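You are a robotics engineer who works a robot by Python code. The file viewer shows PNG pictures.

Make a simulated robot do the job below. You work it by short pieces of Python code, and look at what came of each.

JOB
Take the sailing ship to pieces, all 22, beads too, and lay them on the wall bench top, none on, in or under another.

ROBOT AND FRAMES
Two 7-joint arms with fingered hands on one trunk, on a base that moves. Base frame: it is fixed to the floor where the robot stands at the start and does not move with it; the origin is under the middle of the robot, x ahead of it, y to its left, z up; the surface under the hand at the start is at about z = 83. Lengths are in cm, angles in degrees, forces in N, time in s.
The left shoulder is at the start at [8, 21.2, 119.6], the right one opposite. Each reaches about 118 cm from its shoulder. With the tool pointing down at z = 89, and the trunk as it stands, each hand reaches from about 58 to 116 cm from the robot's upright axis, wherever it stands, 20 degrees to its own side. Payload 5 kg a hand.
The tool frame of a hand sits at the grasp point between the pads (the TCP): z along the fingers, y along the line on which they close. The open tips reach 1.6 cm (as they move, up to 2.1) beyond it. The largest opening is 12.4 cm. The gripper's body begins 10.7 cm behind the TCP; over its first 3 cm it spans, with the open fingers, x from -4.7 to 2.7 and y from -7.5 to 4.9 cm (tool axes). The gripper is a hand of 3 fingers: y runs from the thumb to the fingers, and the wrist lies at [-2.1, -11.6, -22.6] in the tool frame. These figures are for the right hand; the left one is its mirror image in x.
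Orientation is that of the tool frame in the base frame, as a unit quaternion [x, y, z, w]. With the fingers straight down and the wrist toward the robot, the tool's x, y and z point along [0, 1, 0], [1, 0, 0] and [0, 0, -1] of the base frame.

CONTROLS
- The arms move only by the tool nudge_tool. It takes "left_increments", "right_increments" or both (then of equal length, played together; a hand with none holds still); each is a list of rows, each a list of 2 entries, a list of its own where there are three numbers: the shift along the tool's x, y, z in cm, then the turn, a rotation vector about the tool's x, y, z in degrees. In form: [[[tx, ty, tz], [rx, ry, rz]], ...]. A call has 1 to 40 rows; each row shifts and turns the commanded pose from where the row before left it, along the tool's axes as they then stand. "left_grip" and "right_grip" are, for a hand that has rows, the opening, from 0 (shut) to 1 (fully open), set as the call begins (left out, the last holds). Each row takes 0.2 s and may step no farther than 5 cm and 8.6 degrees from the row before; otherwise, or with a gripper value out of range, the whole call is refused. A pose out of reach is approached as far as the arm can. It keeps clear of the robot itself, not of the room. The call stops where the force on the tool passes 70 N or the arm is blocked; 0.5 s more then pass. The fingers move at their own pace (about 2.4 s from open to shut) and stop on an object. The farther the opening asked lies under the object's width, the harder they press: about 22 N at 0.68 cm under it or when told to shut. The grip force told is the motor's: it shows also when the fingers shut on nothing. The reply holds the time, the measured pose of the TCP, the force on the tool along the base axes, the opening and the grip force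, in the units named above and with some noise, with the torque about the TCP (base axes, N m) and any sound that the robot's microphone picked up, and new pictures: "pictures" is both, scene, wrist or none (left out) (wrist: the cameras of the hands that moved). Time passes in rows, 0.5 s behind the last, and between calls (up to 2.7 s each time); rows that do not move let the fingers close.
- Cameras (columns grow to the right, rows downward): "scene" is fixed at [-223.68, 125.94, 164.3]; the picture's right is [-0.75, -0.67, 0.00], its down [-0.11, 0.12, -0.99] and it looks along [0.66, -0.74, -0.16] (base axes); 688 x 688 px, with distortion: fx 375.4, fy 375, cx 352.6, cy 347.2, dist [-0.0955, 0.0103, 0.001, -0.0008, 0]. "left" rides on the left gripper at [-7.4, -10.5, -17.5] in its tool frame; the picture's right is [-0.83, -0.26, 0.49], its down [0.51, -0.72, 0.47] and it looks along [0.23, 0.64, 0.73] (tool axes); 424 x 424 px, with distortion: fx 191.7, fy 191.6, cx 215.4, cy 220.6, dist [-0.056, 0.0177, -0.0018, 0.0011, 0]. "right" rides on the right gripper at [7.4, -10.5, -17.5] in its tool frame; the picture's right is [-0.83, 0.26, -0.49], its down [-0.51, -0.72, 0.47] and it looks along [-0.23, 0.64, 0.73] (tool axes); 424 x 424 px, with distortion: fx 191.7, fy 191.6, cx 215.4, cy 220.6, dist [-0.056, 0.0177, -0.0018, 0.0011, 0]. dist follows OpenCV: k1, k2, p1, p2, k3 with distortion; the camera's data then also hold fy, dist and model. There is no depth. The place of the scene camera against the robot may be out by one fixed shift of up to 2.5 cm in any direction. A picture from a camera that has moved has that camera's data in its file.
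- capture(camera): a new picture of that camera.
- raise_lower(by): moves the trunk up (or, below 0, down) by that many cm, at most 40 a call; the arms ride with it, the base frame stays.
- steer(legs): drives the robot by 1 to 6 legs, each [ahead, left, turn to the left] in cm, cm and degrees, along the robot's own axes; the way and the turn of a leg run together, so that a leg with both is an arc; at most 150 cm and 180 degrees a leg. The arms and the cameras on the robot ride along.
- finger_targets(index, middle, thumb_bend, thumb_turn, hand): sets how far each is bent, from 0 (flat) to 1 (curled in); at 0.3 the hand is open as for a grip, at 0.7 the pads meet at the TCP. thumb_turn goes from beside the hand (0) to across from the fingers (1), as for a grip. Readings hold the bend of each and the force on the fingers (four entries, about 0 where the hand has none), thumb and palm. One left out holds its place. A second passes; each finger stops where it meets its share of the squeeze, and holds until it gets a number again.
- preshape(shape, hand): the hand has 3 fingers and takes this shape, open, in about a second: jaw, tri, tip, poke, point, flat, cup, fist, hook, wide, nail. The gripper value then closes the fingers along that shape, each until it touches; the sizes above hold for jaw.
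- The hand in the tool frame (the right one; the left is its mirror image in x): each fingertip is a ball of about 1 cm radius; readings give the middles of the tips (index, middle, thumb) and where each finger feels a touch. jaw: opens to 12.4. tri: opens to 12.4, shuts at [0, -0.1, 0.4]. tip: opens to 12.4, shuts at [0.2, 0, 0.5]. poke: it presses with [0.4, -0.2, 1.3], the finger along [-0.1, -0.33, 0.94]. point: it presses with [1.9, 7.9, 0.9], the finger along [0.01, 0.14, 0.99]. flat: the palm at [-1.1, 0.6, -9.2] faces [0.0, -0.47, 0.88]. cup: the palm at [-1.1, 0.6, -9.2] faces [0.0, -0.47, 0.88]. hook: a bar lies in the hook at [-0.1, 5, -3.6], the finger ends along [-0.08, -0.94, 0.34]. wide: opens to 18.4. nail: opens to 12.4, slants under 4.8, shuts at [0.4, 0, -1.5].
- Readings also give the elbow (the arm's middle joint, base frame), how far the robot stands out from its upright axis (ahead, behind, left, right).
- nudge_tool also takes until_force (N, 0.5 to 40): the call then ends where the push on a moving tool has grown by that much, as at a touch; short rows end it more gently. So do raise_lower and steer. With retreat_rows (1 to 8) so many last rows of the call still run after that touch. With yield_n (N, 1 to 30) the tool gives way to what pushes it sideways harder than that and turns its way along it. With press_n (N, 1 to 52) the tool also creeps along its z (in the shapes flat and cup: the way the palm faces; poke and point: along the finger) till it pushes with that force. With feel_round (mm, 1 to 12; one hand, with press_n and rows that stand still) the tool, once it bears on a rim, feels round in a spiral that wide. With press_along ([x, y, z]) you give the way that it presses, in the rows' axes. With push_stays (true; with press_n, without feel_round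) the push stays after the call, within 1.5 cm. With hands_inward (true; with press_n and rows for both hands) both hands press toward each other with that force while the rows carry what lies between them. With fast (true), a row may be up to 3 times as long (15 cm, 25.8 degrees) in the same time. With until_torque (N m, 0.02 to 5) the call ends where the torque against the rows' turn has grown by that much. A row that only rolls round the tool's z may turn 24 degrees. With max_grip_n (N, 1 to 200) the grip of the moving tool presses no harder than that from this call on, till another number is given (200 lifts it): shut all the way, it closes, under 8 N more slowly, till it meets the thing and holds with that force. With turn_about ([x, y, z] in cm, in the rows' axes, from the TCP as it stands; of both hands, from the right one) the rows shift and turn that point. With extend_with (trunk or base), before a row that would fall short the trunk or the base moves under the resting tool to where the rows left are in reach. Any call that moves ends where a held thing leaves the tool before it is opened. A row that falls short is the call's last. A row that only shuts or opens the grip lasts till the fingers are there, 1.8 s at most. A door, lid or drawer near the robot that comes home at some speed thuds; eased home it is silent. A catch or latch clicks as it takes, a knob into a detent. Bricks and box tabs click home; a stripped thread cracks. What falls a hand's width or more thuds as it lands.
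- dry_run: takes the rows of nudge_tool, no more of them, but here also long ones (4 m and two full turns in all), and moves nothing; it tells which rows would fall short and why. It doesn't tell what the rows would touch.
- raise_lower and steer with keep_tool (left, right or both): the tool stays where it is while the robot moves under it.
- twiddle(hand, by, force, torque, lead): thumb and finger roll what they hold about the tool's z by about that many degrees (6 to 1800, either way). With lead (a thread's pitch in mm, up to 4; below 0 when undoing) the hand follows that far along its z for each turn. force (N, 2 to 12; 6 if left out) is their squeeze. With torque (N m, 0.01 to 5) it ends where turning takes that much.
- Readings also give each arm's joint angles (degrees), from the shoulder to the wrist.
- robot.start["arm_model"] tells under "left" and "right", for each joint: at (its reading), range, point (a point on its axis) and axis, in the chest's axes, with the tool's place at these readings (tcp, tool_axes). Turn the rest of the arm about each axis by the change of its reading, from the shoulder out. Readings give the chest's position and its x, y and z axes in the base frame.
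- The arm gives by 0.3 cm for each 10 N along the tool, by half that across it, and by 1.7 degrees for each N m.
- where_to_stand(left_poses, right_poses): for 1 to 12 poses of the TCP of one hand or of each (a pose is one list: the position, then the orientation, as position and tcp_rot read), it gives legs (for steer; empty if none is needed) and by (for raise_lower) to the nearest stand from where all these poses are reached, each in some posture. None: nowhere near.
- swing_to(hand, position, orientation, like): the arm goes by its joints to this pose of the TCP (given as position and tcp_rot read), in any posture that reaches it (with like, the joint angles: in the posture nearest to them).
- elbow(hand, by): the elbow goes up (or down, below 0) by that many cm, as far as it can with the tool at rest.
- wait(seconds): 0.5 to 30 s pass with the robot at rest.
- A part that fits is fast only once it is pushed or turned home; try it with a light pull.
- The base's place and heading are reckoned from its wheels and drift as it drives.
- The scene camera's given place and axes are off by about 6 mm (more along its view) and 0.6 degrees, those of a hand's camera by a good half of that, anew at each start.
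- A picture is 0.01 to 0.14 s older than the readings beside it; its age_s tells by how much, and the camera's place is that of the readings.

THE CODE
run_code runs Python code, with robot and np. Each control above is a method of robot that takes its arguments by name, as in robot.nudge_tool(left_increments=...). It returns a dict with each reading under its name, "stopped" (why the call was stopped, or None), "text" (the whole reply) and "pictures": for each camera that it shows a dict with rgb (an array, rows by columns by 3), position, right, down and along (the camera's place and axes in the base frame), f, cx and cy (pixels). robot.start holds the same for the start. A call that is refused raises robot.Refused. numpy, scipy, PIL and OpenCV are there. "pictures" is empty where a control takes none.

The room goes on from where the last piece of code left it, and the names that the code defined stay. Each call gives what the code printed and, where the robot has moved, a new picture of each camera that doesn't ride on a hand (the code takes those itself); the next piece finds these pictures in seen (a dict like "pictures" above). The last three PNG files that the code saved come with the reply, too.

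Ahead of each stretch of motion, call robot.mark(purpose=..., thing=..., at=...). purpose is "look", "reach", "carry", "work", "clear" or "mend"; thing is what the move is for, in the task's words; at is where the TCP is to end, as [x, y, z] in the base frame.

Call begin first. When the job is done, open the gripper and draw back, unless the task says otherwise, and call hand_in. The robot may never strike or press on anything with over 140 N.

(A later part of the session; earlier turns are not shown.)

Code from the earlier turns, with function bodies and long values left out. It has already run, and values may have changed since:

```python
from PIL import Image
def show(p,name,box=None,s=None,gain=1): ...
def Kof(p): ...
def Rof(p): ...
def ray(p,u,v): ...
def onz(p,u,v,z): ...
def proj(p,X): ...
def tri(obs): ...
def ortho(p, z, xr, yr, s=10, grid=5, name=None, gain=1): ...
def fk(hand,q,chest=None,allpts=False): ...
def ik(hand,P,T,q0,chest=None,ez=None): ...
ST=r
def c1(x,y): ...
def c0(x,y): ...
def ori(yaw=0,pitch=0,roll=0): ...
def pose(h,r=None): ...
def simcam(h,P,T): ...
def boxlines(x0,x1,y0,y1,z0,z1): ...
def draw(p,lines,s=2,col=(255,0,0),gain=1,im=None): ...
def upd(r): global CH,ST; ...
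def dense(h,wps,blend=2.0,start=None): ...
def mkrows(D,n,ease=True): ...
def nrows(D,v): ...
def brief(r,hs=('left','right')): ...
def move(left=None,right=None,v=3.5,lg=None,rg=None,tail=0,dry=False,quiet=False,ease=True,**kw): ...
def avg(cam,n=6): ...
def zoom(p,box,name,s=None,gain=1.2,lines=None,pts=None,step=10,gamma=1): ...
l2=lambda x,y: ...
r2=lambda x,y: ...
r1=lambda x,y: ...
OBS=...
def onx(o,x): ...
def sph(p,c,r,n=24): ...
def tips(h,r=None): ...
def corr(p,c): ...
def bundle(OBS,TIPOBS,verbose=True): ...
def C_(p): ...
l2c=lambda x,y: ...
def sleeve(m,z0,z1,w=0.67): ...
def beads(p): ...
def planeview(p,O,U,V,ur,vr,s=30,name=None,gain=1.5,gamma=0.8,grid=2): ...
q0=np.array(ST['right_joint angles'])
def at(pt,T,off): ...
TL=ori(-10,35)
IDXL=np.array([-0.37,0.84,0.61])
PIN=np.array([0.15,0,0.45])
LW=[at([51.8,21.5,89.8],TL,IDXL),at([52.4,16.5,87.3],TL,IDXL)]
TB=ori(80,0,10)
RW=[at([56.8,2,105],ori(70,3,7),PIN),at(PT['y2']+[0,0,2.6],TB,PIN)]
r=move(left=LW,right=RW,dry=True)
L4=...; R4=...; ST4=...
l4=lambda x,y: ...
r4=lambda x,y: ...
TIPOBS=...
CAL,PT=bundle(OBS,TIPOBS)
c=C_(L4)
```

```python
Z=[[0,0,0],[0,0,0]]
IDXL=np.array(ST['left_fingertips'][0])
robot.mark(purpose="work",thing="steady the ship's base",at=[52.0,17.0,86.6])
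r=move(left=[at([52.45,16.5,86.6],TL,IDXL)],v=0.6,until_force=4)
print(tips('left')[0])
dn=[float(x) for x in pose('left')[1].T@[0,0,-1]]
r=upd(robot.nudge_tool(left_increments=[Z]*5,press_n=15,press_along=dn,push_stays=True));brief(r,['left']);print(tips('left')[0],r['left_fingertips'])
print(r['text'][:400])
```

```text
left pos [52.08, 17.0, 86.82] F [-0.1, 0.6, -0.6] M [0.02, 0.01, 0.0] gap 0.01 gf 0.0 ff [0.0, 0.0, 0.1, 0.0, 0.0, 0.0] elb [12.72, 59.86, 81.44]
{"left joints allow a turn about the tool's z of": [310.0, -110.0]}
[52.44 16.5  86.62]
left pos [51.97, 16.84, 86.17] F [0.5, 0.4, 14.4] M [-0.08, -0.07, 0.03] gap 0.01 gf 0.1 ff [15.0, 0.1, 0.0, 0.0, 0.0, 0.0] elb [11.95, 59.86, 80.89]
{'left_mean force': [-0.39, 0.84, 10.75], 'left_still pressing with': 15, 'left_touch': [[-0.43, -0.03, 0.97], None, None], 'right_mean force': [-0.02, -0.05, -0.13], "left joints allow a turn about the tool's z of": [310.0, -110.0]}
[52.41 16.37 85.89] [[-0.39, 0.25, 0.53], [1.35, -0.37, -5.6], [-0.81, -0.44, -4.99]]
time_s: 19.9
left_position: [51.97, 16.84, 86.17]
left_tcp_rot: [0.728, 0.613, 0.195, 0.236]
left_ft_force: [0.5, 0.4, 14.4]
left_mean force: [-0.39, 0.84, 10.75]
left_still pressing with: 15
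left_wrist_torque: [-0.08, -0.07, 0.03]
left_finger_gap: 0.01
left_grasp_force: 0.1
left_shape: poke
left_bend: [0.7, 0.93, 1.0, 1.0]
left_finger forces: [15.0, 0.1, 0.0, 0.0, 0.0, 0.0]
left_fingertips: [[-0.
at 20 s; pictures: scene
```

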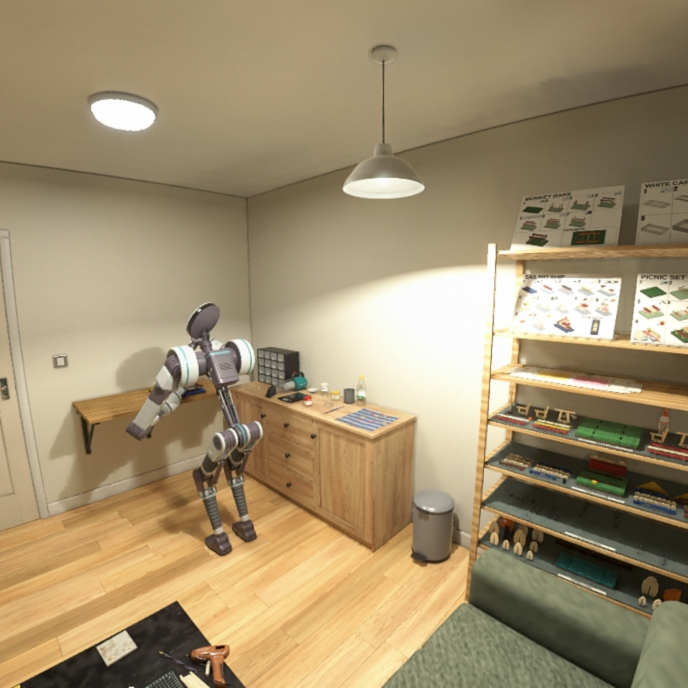

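```python
PIN=np.array([0.08,0,0.42])
robot.mark(purpose="reach",thing="yellow bead of the main mast",at=list(map(float,at(PT['y2'],TB,PIN)[0])))
r=move(right=[at(PT['y2'],TB,PIN)],v=1.2,until_force=5)
r=upd(robot.nudge_tool(right_increments=[Z],right_grip=0.0,max_grip_n=14));brief(r);print(r['right_fingertips'],tips('right'))
def look(hs=('left','right'),n=3): return [C_(avg(h,n)) for h in hs]
def around(p,X,half,name=None,s=None,**k):
    u,v=proj(p,X)[0];return zoom(p,(u-half,v-half,u+half,v+half),name,s=s,**k)
def both(X,half=45,name='a.png',**k):
    a,b=look();s=int(600/(2*half));ims=[around(q,X,half,s=s,**k) for q in (a,b)]
    h=min(i.shape[0] for i in ims);Image.fromarray(np.hstack([i[:h] for i in ims])).save(name);return a,b
both(PT['y2'],pts=np.vstack([PT['y2'],tips('right')]));
```

```text
right pos [56.89, 8.69, 100.03] F [0.9, -0.2, 0.9] M [0.02, 0.02, 0.01] gap 3.2 gf 0.0 ff [0.1, 0.0, 0.0, 0.0, 0.0, 0.1] elb [27.58, -26.27, 103.54]
{'left_still pressing with': 15, 'left_touch': [[-0.5, -0.24, 0.88], None, None], "right joints allow a turn about the tool's z of": [220.0, -130.0]}
left pos [52.17, 16.94, 86.44] F [3.6, -0.7, 15.2] M [-0.16, -0.1, 0.0] gap 0.01 gf 0.1 ff [16.3, 0.0, 0.1, 0.0, 0.0, 0.0] elb [11.98, 59.34, 80.93]
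right pos [56.98, 8.67, 100.1] F [1.9, 0.4, 0.3] M [-0.01, -0.02, 0.04] gap 1.01 gf 9.8 ff [1.0, 0.0, 0.1, 0.0, 1.4, 0.1] elb [27.73, -26.23, 103.38]
{'left_mean force': [3.57, 1.38, 14.86], 'left_still pressing with': 15, 'left_touch': [[-0.48, -0.07, 1.15], None, None], 'right_mean force': [0.53, 0.08, 0.17], 'right_touch': [[0.84, 0.07, 0.28], None, [0.51, -0.85, 0.53]], "right joints allow a turn about the tool's z of": [220.0, -130.0]}
[[0.35, 0.53, 0.3], [-1.3, -0.49, -6.23], [-0.19, -1.01, 0.13]] [[ 56.68   9.26  99.87]
 [ 59.24   7.77 106.  ]
 [ 56.97   7.65  99.94]]
at 24 s; pictures: scene, a.png
```

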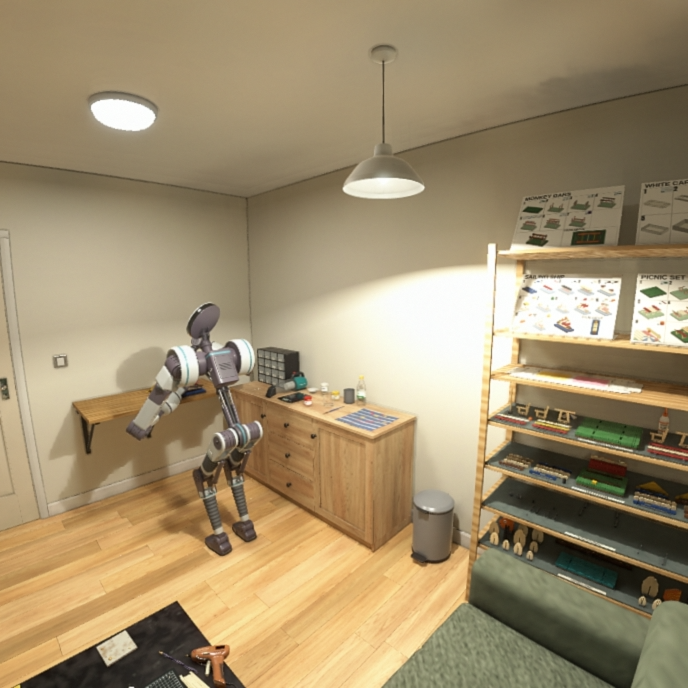

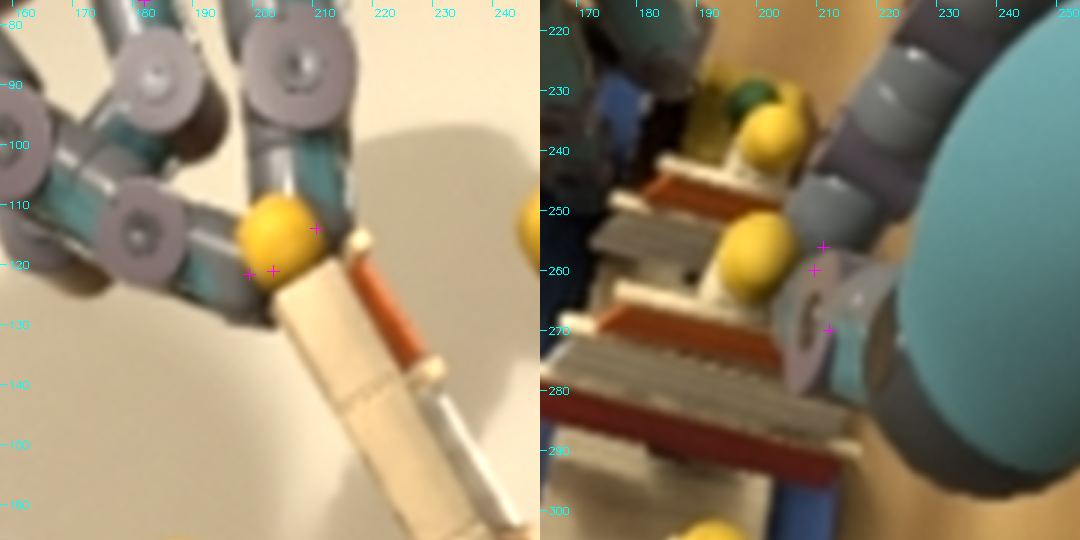

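```python
L5=avg('left');R5=avg('right');ST5=ST
pts=np.array([PT[k] for k in ['y1','y2','y3','g1','g2']])
BASE=boxlines(51.1,62.1,-3.5,21.3,83.4,85.4)
zoom(C_(L5),(170,70,424,320),'a.png',pts=pts,lines=BASE);zoom(C_(R5),(100,190,290,410),'b.png',pts=pts,lines=BASE);zoom(C_(L4),(170,70,424,320),'c.png',pts=pts,lines=BASE);
```

```text
at 24 s; pictures: a.png, b.png, c.png
```

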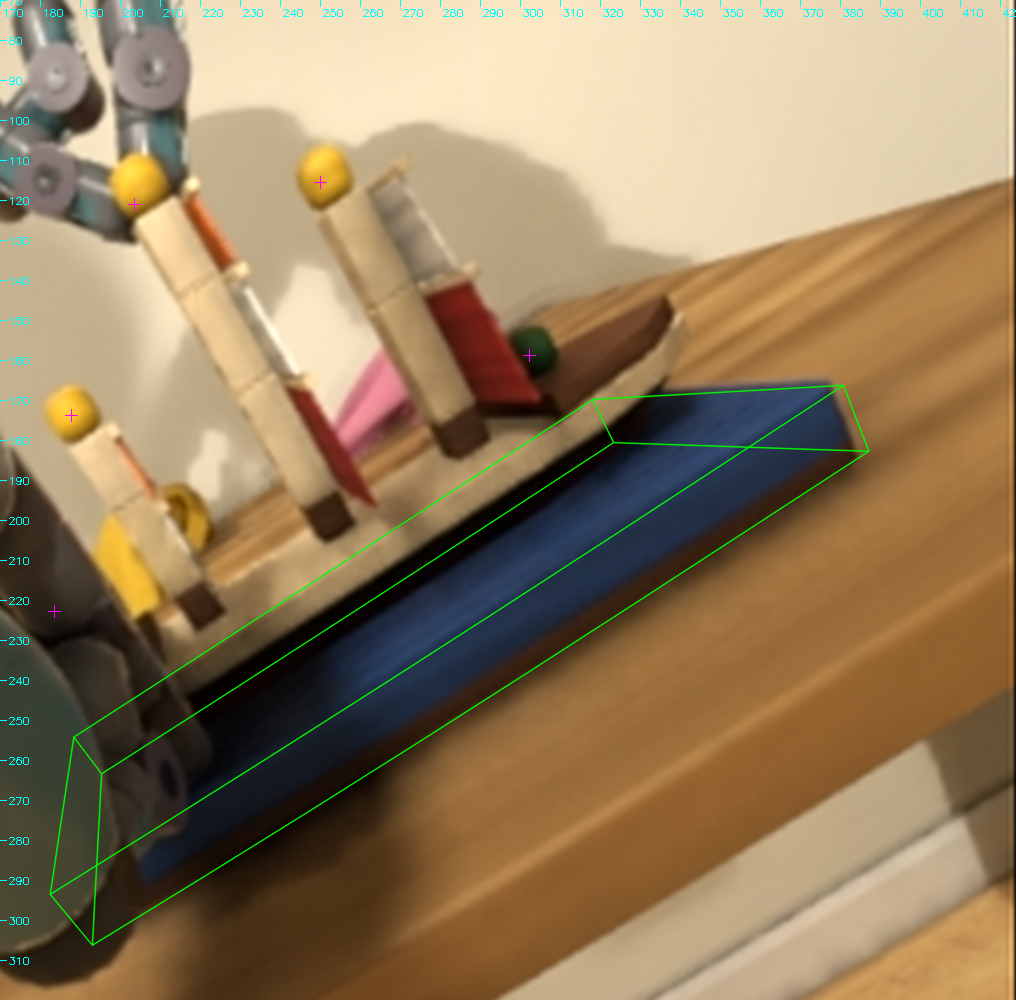

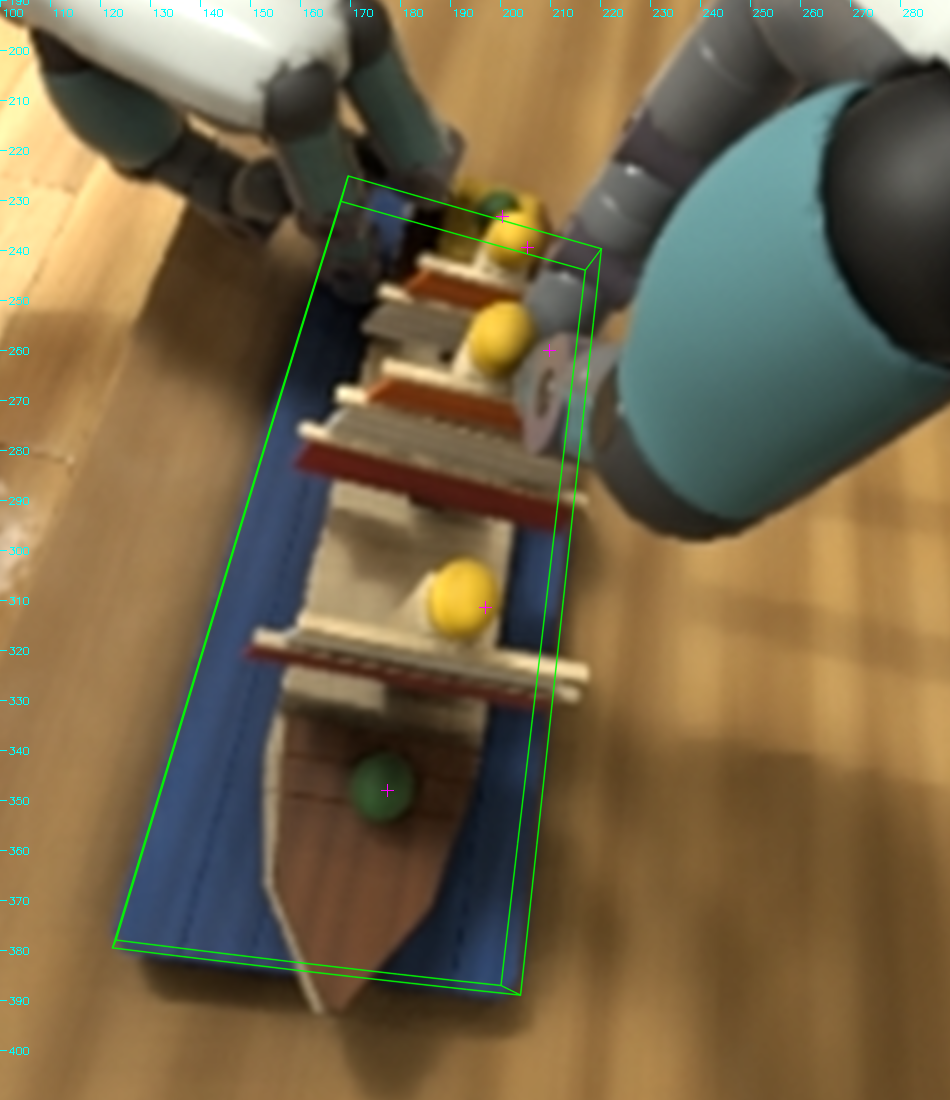

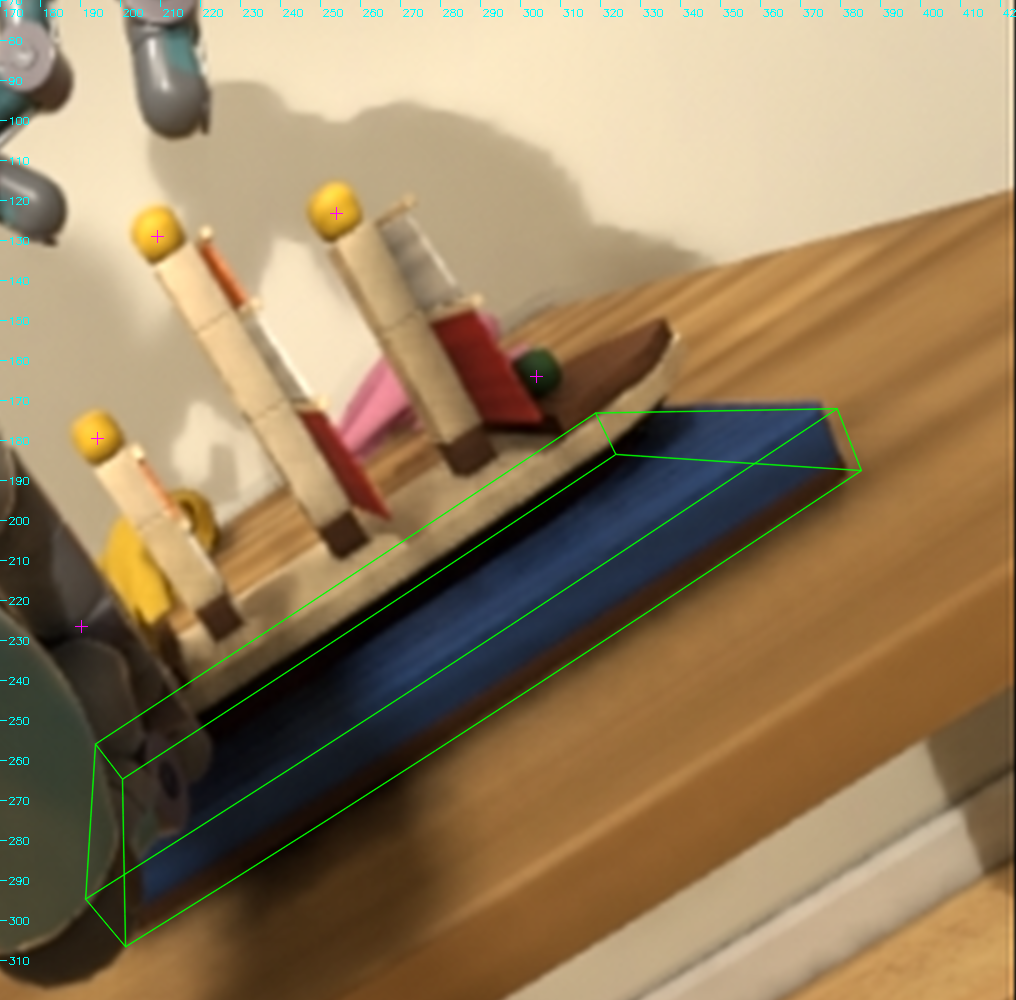

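```python
print(ST['left_fingertips'],tips('left')[0])
robot.mark(purpose="mend",thing="yellow bead of the main mast",at=ST['right_position'])
r=upd(robot.nudge_tool(right_increments=[Z],right_grip=0.22));brief(r);print(r['right_fingertips'],tips('right'))
L6=avg('left');R6=avg('right');ST6=ST
zoom(C_(L6),(170,70,424,320),'a.png',pts=np.vstack([pts,tips('right')]),lines=BASE);zoom(C_(R6),(140,210,250,340),'b.png',pts=np.vstack([pts,tips('right')]));
```

```text
[[-0.41, 0.02, 0.36], [1.35, -0.37, -5.6], [-0.81, -0.44, -4.99]] [52.32 16.5  86.16]
left pos [52.08, 16.91, 86.31] F [2.4, 0.9, 14.2] M [-0.08, -0.05, -0.01] gap 0.01 gf 0.1 ff [14.3, 0.0, 0.1, 0.0, 0.0, 0.1] elb [12.07, 59.47, 80.76]
right pos [56.86, 8.82, 99.91] F [-0.2, 0.6, -0.1] M [-0.01, 0.01, 0.03] gap 2.68 gf 0.1 ff [0.0, 0.0, 0.1, 0.1, 0.1, 0.0] elb [27.61, -26.17, 103.46]
{'left_mean force': [4.58, 0.18, 15.5], 'left_still pressing with': 15, 'left_touch': [[-0.52, -0.36, 0.89], None, None], 'right_mean force': [0.53, 0.03, 0.43], "right joints allow a turn about the tool's z of": [220.0, -130.0]}
[[0.25, 2.28, 0.56], [-1.35, -0.4, -5.68], [-0.08, -2.55, 0.45]] [[ 56.9   11.13  99.41]
 [ 59.09   8.03 105.26]
 [ 56.43   6.31  99.45]]
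at 26 s; pictures: scene, a.png, b.png
```

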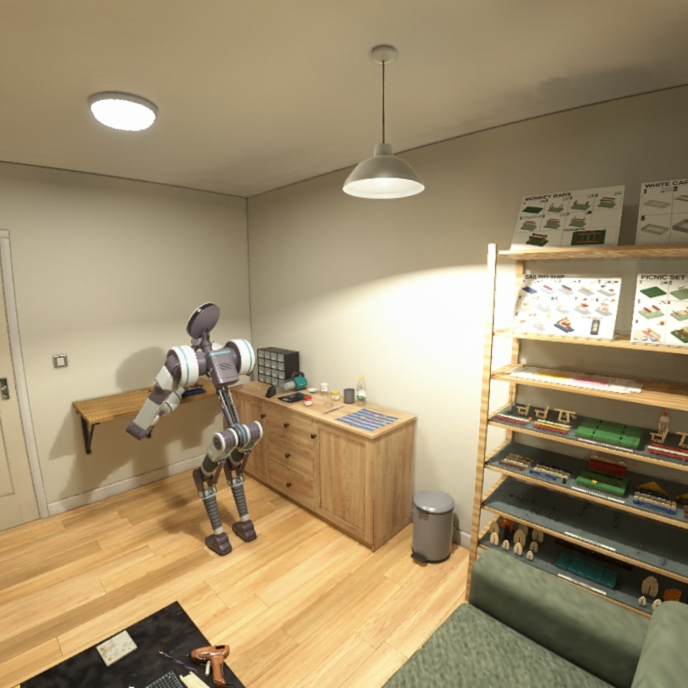

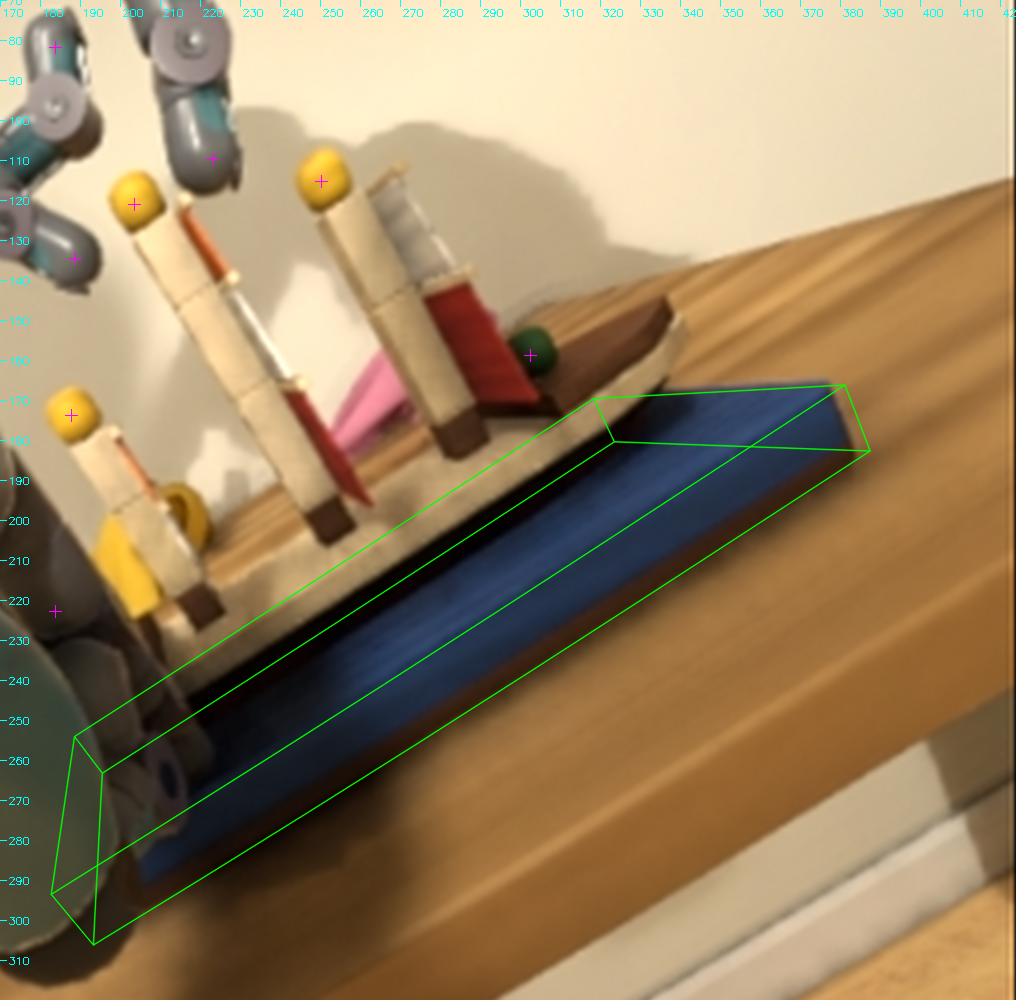

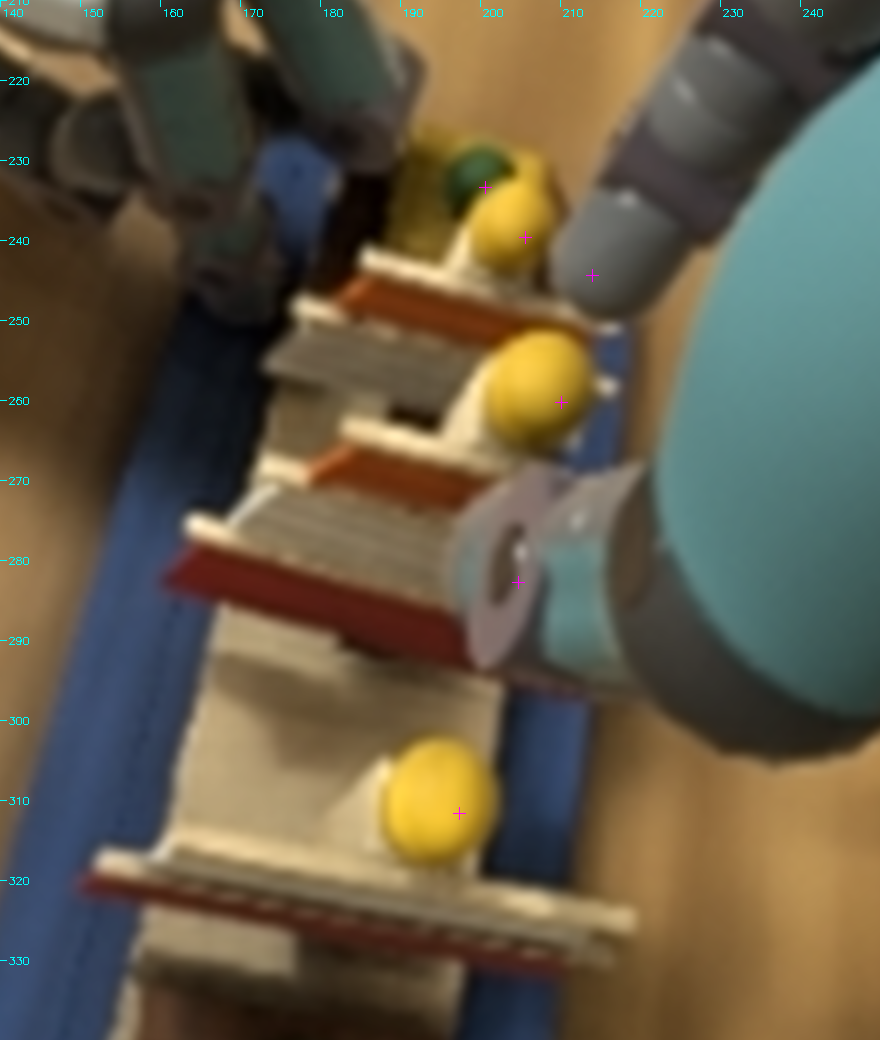

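```python
def colmask(p,col):
    a=p['rgb'].astype(float)+1;R,G,B=a[...,0],a[...,1],a[...,2]
    if col=='y': return np.clip((0.42-B/R)/0.1,0,1)*np.clip((G/R-0.6)/0.06,0,1)*np.clip((R-70)/30,0,1)
    if col=='g': return np.clip((G/R-1.02)/0.15,0,1)*np.clip((G/B-1.1)/0.1,0,1)
from scipy.ndimage import map_coordinates
from scipy.optimize import minimize
def findbead(p,X,col='y',r=0.79,rng=0.8):
    # returns the pixel of the sphere's centre
    m=colmask(p,col);d=np.array(X)-p['position'];D=np.linalg.norm(d);d/=D
    a=np.cross(d,[0.1,0.2,1]);a/=np.linalg.norm(a);b=np.cross(d,a)
    t=np.linspace(0,2*np.pi,40,endpoint=False);ring=np.outer(np.cos(t),a)+np.outer(np.sin(t),b)
    def sc(x):
        c=X+x[0]*a+x[1]*b;s=0
        for rr,w in ((0.5*r,.5),(r-0.18,1),(r-0.07,1),(r+0.07,-1),(r+0.18,-1)):
            uv=proj(p,c+rr*ring);s+=w*map_coordinates(m,[uv[:,1],uv[:,0]],order=1).mean()
        return -s
    g=np.arange(-rng,rng+.01,0.2);x0=min([(i,j) for i in g for j in g],key=sc)
    s=minimize(sc,x0,method='Nelder-Mead',options=dict(initial_simplex=np.array(x0)+np.array([[0,0],[.1,0],[0,.1]]),xatol=.005,fatol=1e-4))
    return proj(p,X+s.x[0]*a+s.x[1]*b)[0],-s.fun
def bead3d(ps,X,col='y'):
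    o=[];q=[]
    for p in ps:
        uv,s=findbead(p,np.array(X),col);o.append((p,*uv));q.append(round(s,2))
    Y,e=tri(o);print('bead',Y,'shift',Y-X,e,q);return Y
NOW={k:bead3d([C_(L6),C_(R6)],PT[k],k[0]) for k in ['y1','y2','y3','g1']}
P,T=pose('right');print('bead in tool',T.T@(NOW['y2']-P))
```

```text
bead [56.3   3.92 97.21] shift [-0.33  0.07 -0.07] [array([-0.2,  0.1]), array([-0.1,  0.2])] [np.float64(2.09), np.float64(2.14)]
bead [56.18  8.97 99.63] shift [-0.45  0.12 -0.03] [array([-1.2,  0.1]), array([-0.4,  1.2])] [np.float64(1.79), np.float64(1.68)]
bead [56.32 13.87 95.72] shift [-0.3   0.07 -0.  ] [array([-1.2,  0. ]), array([-0.2,  1. ])] [np.float64(2.04), np.float64(1.52)]
bead [56.53  0.78 89.49] shift [-0.13  0.11  0.05] [array([ 0.6, -0.3]), array([ 0.4, -0.6])] [np.float64(1.0), np.float64(1.99)]
bead in tool [0.64 0.03 0.39]
at 26 s; pictures: none, as the robot has not moved
```

```python
X,e=tri([(C_(R6),140+540/8,210+390/8),(C_(L6),170+137/4,70+201/4)]);print(X,e,T.T@(X-P))
def relmove(h,d,**kw):
    return upd(robot.nudge_tool(**{h+'_increments':[[[float(x) for x in d],[0,0,0]]]},**kw))
d=T.T@(X-P)-np.array([0.08,-0.1,0.42]);print(d)
robot.mark(purpose="reach",thing="yellow bead of the main mast",at=list(map(float,P+T@d)))
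r=relmove('right',d)
r=upd(robot.nudge_tool(right_increments=[Z],right_grip=0.0,max_grip_n=10));brief(r);print(r['right_fingertips'],tips('right'))
both(PT['y2'],pts=np.vstack([X,tips('right')]));
```

```text
[56.29  8.87 99.65] [array([-0.2,  0.7]), array([-0.7,  0.1])] [ 0.51 -0.05  0.35]
[ 0.43  0.05 -0.07]
left pos [52.04, 16.91, 86.31] F [1.6, 0.7, 14.2] M [-0.05, 0.0, 0.03] gap 0.01 gf 0.1 ff [14.0, 0.0, 0.0, 0.0, 0.1, 0.1] elb [12.07, 59.47, 80.76]
right pos [56.58, 8.87, 100.26] F [0.3, 0.0, -0.6] M [0.0, -0.04, -0.03] gap 1.06 gf 10.5 ff [6.9, 0.1, 0.1, 0.0, 7.0, 0.0] elb [27.73, -26.25, 103.47]
{'left_mean force': [2.63, 0.72, 13.98], 'left_still pressing with': 15, 'left_touch': [[-0.44, -0.47, 0.88], None, None], 'right_mean force': [0.1, -0.1, 0.05], 'right_touch': [[0.32, 0.81, 0.35], None, [-0.03, -0.72, 0.3]], "right joints allow a turn about the tool's z of": [220.0, -130.0]}
[[0.33, 1.15, 0.43], [-1.38, -0.38, -6.38], [0.03, -1.15, 0.23]] [[ 56.38  10.07  99.9 ]
 [ 58.96   8.06 106.3 ]
 [ 56.32   7.75 100.04]]
at 28 s; pictures: scene, a.png
```

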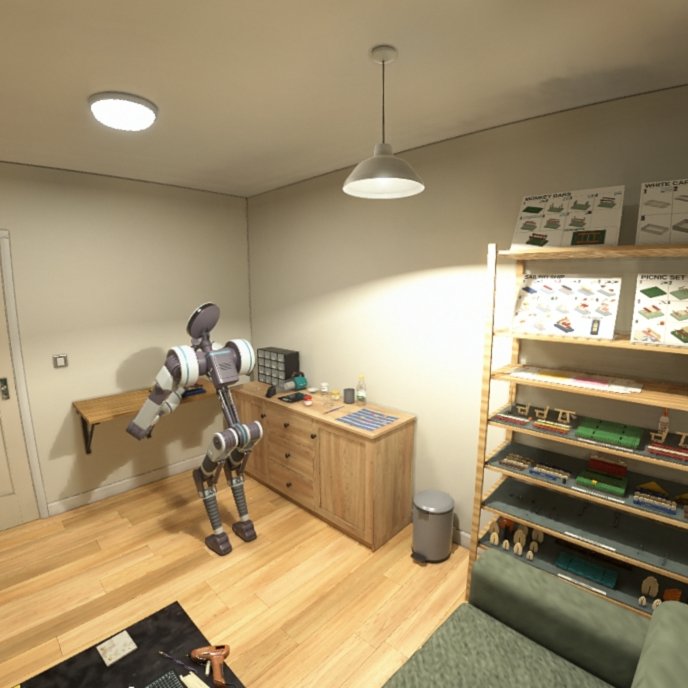

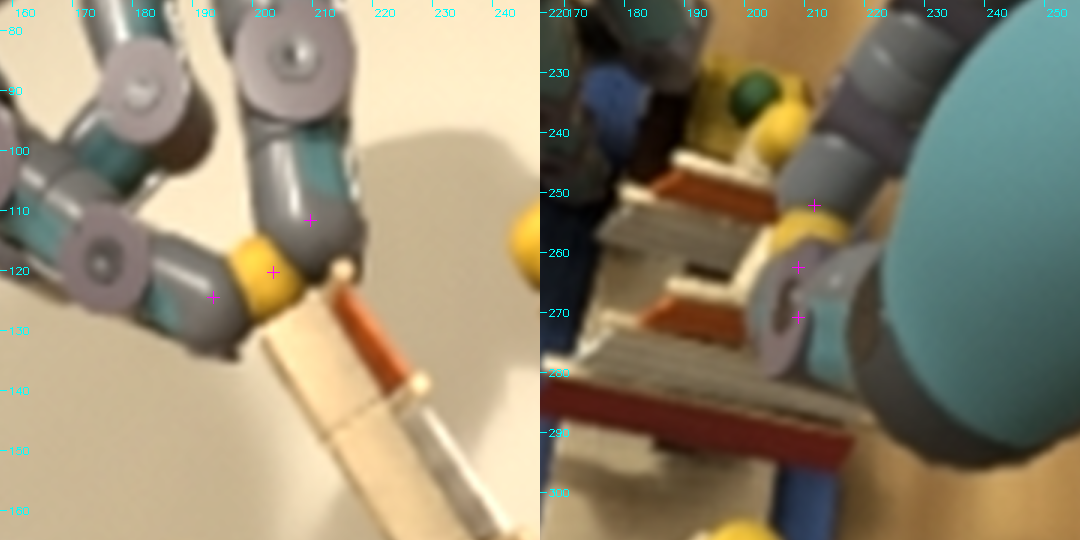

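```python
def wrows(h,steps):
    T=pose(h)[1];return [[[float(x) for x in T.T@np.array(s,float)],[0,0,0]] for s in steps]
robot.mark(purpose="work",thing="pull the yellow bead off the main mast",at=[56.5,8.9,102.3])
r=upd(robot.nudge_tool(right_increments=wrows('right',[[0,0,.15],[0,0,.2],[0,0,.25],[0,0,.3],[0,0,.3],[0,0,.4],[0,0,.4]]),until_force=5));brief(r);print(r['right_fingertips'])
both(PT['y2']+[0,0,1],pts=np.vstack([X]));
```

```text
STOPPED: stopped in row 4 (right hand): the force on the tool changed by as much as was asked; the commanded pose now lies on the row's line, as far along as the tool got
left pos [51.87, 16.97, 86.28] F [-3.0, 0.4, 13.0] M [-0.04, -0.01, -0.01] gap 0.01 gf 0.0 ff [12.3, 0.0, 0.0, 0.0, 0.0, 0.0] elb [12.05, 59.54, 80.98]
right pos [56.46, 8.97, 100.99] F [-0.7, 0.4, 3.4] M [0.01, -0.01, -0.02] gap 0.6 gf 4.3 ff [1.2, 0.0, 0.0, 0.0, 1.9, 0.0] elb [27.59, -26.15, 103.62]
{'left_still pressing with': 15, 'left_touch': [[-0.36, -0.11, 0.96], None, None], 'right_touch': [[0.25, 0.65, 0.74], None, [-0.02, -0.55, 0.67]], "right joints allow a turn about the tool's z of": [220.0, -130.0], 'stopped in row 4 (right hand)': "the force on the tool changed by as much as was asked; the commanded pose now lies on the row's line, as far along as the tool got"}
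[[0.43, 0.74, 0.41], [-1.28, -0.38, -6.61], [0.08, -0.86, 0.25]]
at 29 s; pictures: scene, a.png
```

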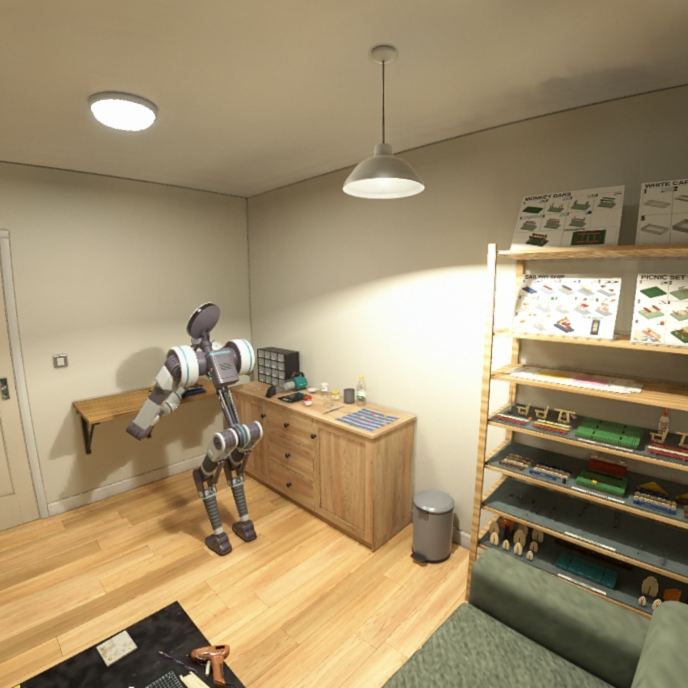

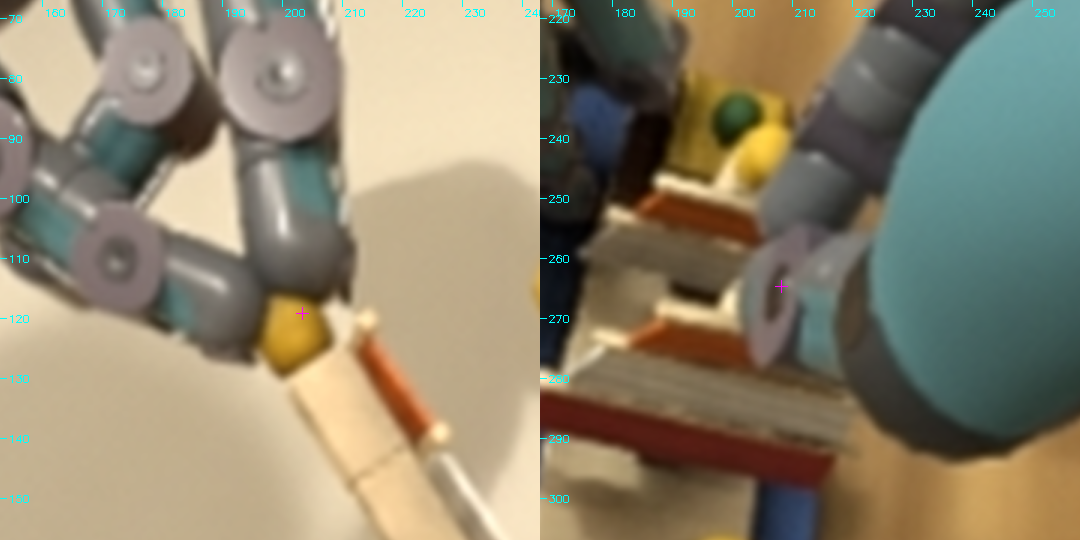

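```python
robot.mark(purpose="mend",thing="yellow bead of the main mast",at=[56.4,8.9,99.8])
r=upd(robot.nudge_tool(right_increments=[Z],right_grip=0.2));brief(r);print(r['right_fingertips'])
a,b=look()
zoom(a,(170,90,270,190),'a.png',s=8,pts=np.vstack([X,NOW['y1']]));zoom(b,(160,220,260,330),'b.png',s=8,pts=np.vstack([X,NOW['y1']]));
Y=bead3d([a,b],X);P,T=pose('right');print(T.T@(Y-P))
```

```text
left pos [51.78, 16.92, 86.27] F [-4.6, 0.6, 13.8] M [-0.04, -0.02, -0.06] gap 0.01 gf 0.1 ff [14.1, 0.1, 0.1, 0.0, 0.1, 0.1] elb [12.05, 59.55, 80.94]
right pos [56.5, 8.91, 100.78] F [1.0, 0.3, -0.1] M [-0.01, -0.01, -0.02] gap 2.63 gf 0.1 ff [0.1, 0.0, 0.1, 0.0, 0.0, 0.1] elb [27.82, -26.26, 103.6]
{'left_mean force': [-4.51, 0.93, 13.68], 'left_still pressing with': 15, 'left_touch': [[-0.35, 0.02, 0.95], None, None], 'right_mean force': [-0.19, 0.17, 1.17], "right joints allow a turn about the tool's z of": [220.0, -130.0]}
[[0.2, 2.23, 0.49], [-1.27, -0.42, -5.85], [0.06, -2.33, 0.29]]
bead [56.52  9.   99.65] shift [ 0.23  0.14 -0.01] [array([-1.8,  0.2]), array([-0.6,  1.8])] [np.float64(1.65), np.float64(1.51)]
[-0.2   0.09  1.12]
at 31 s; pictures: scene, a.png, b.png
```

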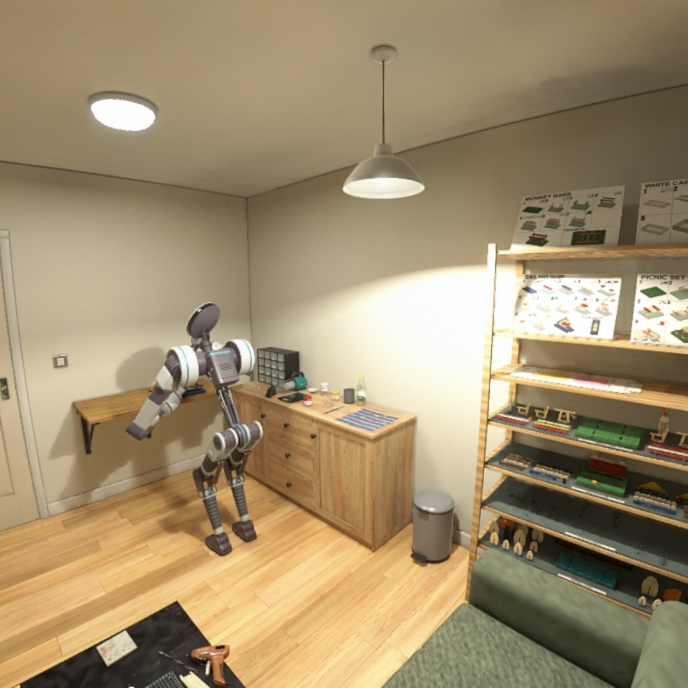

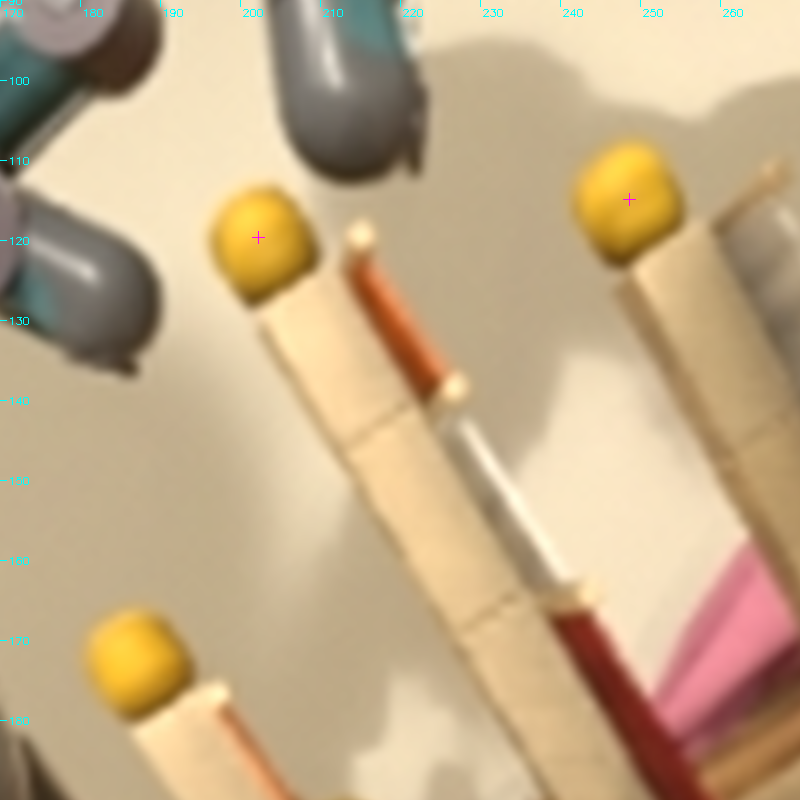

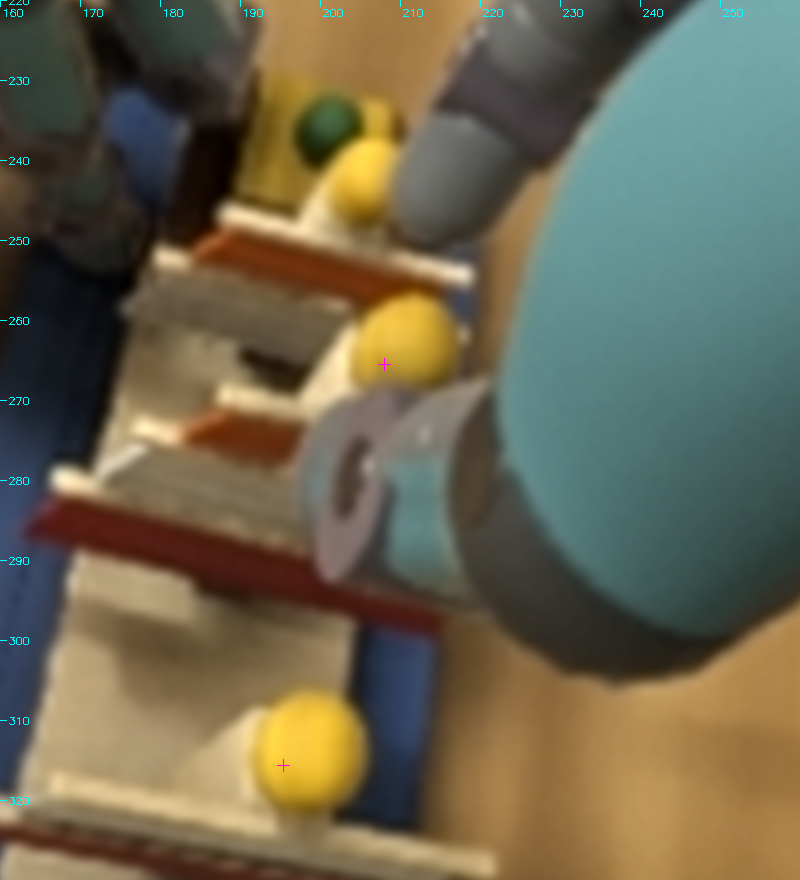

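```python
def onray(p,uv,X):
    d=ray(p,*uv);return p['position']+d*((X-p['position'])@d)
Y,e=tri([(b,210.6,263.5),(a,203,120.6)]);Y2=onray(b,(210.6,263.5),Y);print(Y,e,Y2,T.T@(Y2-P))
d=T.T@((0.6*Y2+0.4*Y)-P)-np.array([0.12,0.0,0.12]);print(d)
robot.mark(purpose="reach",thing="yellow bead of the main mast",at=list(map(float,P+T@d)))
r=upd(robot.nudge_tool(right_increments=[[list(map(float,d*0.6)),[0,0,0]],[list(map(float,d*0.4)),[0,0,0]]]))
r=upd(robot.nudge_tool(right_increments=[Z],right_grip=0.0,max_grip_n=26));brief(r);print(r['right_fingertips'],tips('right'))
both(PT['y2'],pts=np.vstack([Y2,tips('right')]));
```

```text
[56.54  8.98 99.65] [array([-0.5,  1.6]), array([-1.6,  0.2])] [56.55  9.15 99.74] [-0.19  0.24  1.02]
[-0.32  0.18  0.94]
left pos [51.8, 16.91, 86.25] F [-3.9, 0.4, 15.0] M [-0.05, -0.05, -0.03] gap 0.01 gf 0.0 ff [14.0, 0.0, 0.0, 0.1, 0.0, 0.0] elb [12.05, 59.55, 80.94]
right pos [56.69, 9.13, 99.79] F [0.0, -0.3, 0.8] M [-0.02, -0.01, -0.05] gap 0.83 gf 22.2 ff [15.9, 0.1, 0.0, 0.1, 16.3, 0.1] elb [27.34, -26.14, 103.21]
{'left_mean force': [-4.41, 0.61, 14.43], 'left_still pressing with': 15, 'left_touch': [[-0.42, 0.01, 0.92], None, None], 'right_mean force': [0.05, -0.13, 0.24], 'right_touch': [[0.56, 0.6, 0.43], None, [-0.07, -0.86, 0.2]], "right joints allow a turn about the tool's z of": [220.0, -130.0]}
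[[0.57, 0.82, 0.38], [-1.22, -0.35, -6.41], [-0.12, -1.24, 0.22]] [[ 56.21  10.05  99.52]
 [ 58.92   8.37 105.88]
 [ 56.56   7.9   99.55]]
at 34 s; pictures: scene, a.png
```

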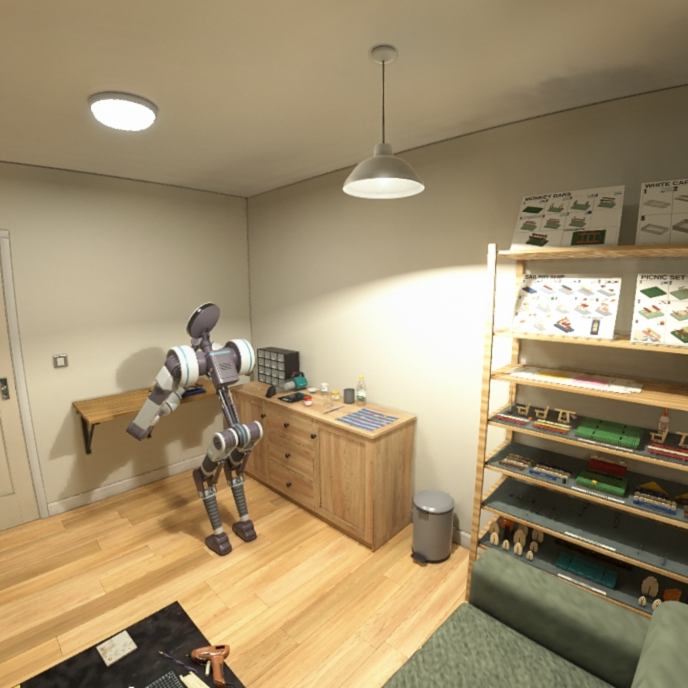

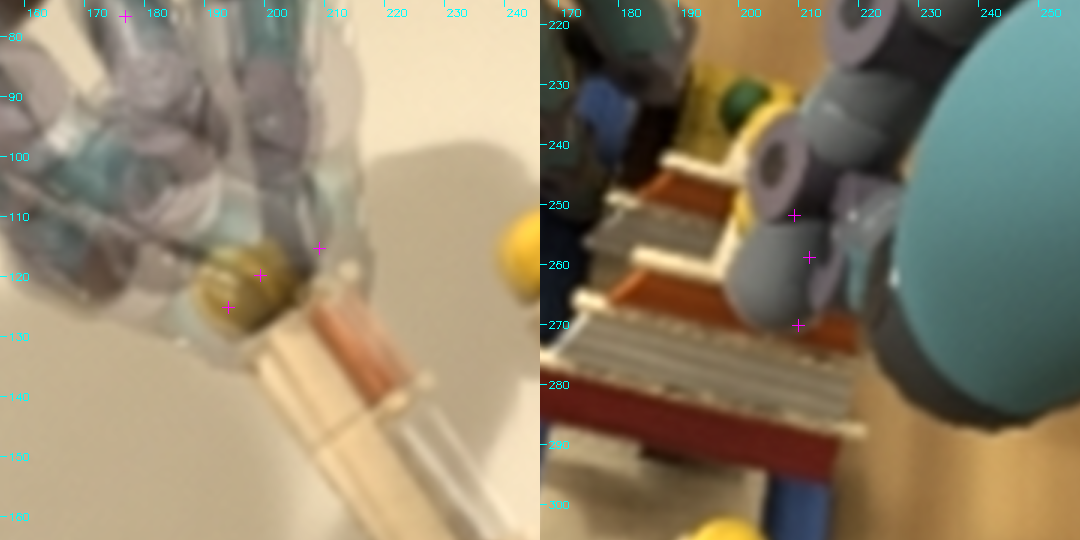

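```python
r=upd(robot.wait(seconds=0.5));brief(r);print(r['right_fingertips'],r['right_bend'])
a,b=look()
zoom(a,(140,60,424,320),'a.png',pts=np.vstack([pts,tips('right')]));zoom(b,(140,190,290,370),'b.png',pts=np.vstack([pts,tips('right')]));
```

```text
left pos [51.97, 16.81, 86.07] F [-1.9, 0.7, 14.4] M [-0.09, -0.09, 0.01] gap 0.01 gf 0.0 ff [14.6, 0.0, 0.1, 0.0, 0.1, 0.1] elb [11.76, 59.47, 80.81]
right pos [56.63, 8.84, 100.15] F [-0.4, -5.9, 4.6] M [-0.01, 0.06, 0.08] gap 0.0 gf 21.9 ff [0.1, 0.0, 0.0, 0.1, 0.1, 0.0] elb [27.64, -25.96, 103.25]
{'left_mean force': [-1.59, 1.25, 14.24], 'left_still pressing with': 15, 'left_touch': [[-0.38, 0.36, 1.16], None, None], 'right_mean force': [-0.35, -6.19, 4.62]}
[[0.64, -0.57, 0.03], [-1.28, -0.4, -6.55], [-1.37, -0.12, -0.05]] [0.73, 0.97, 0.72, 1.0]
at 35 s; pictures: scene, a.png, b.png
```

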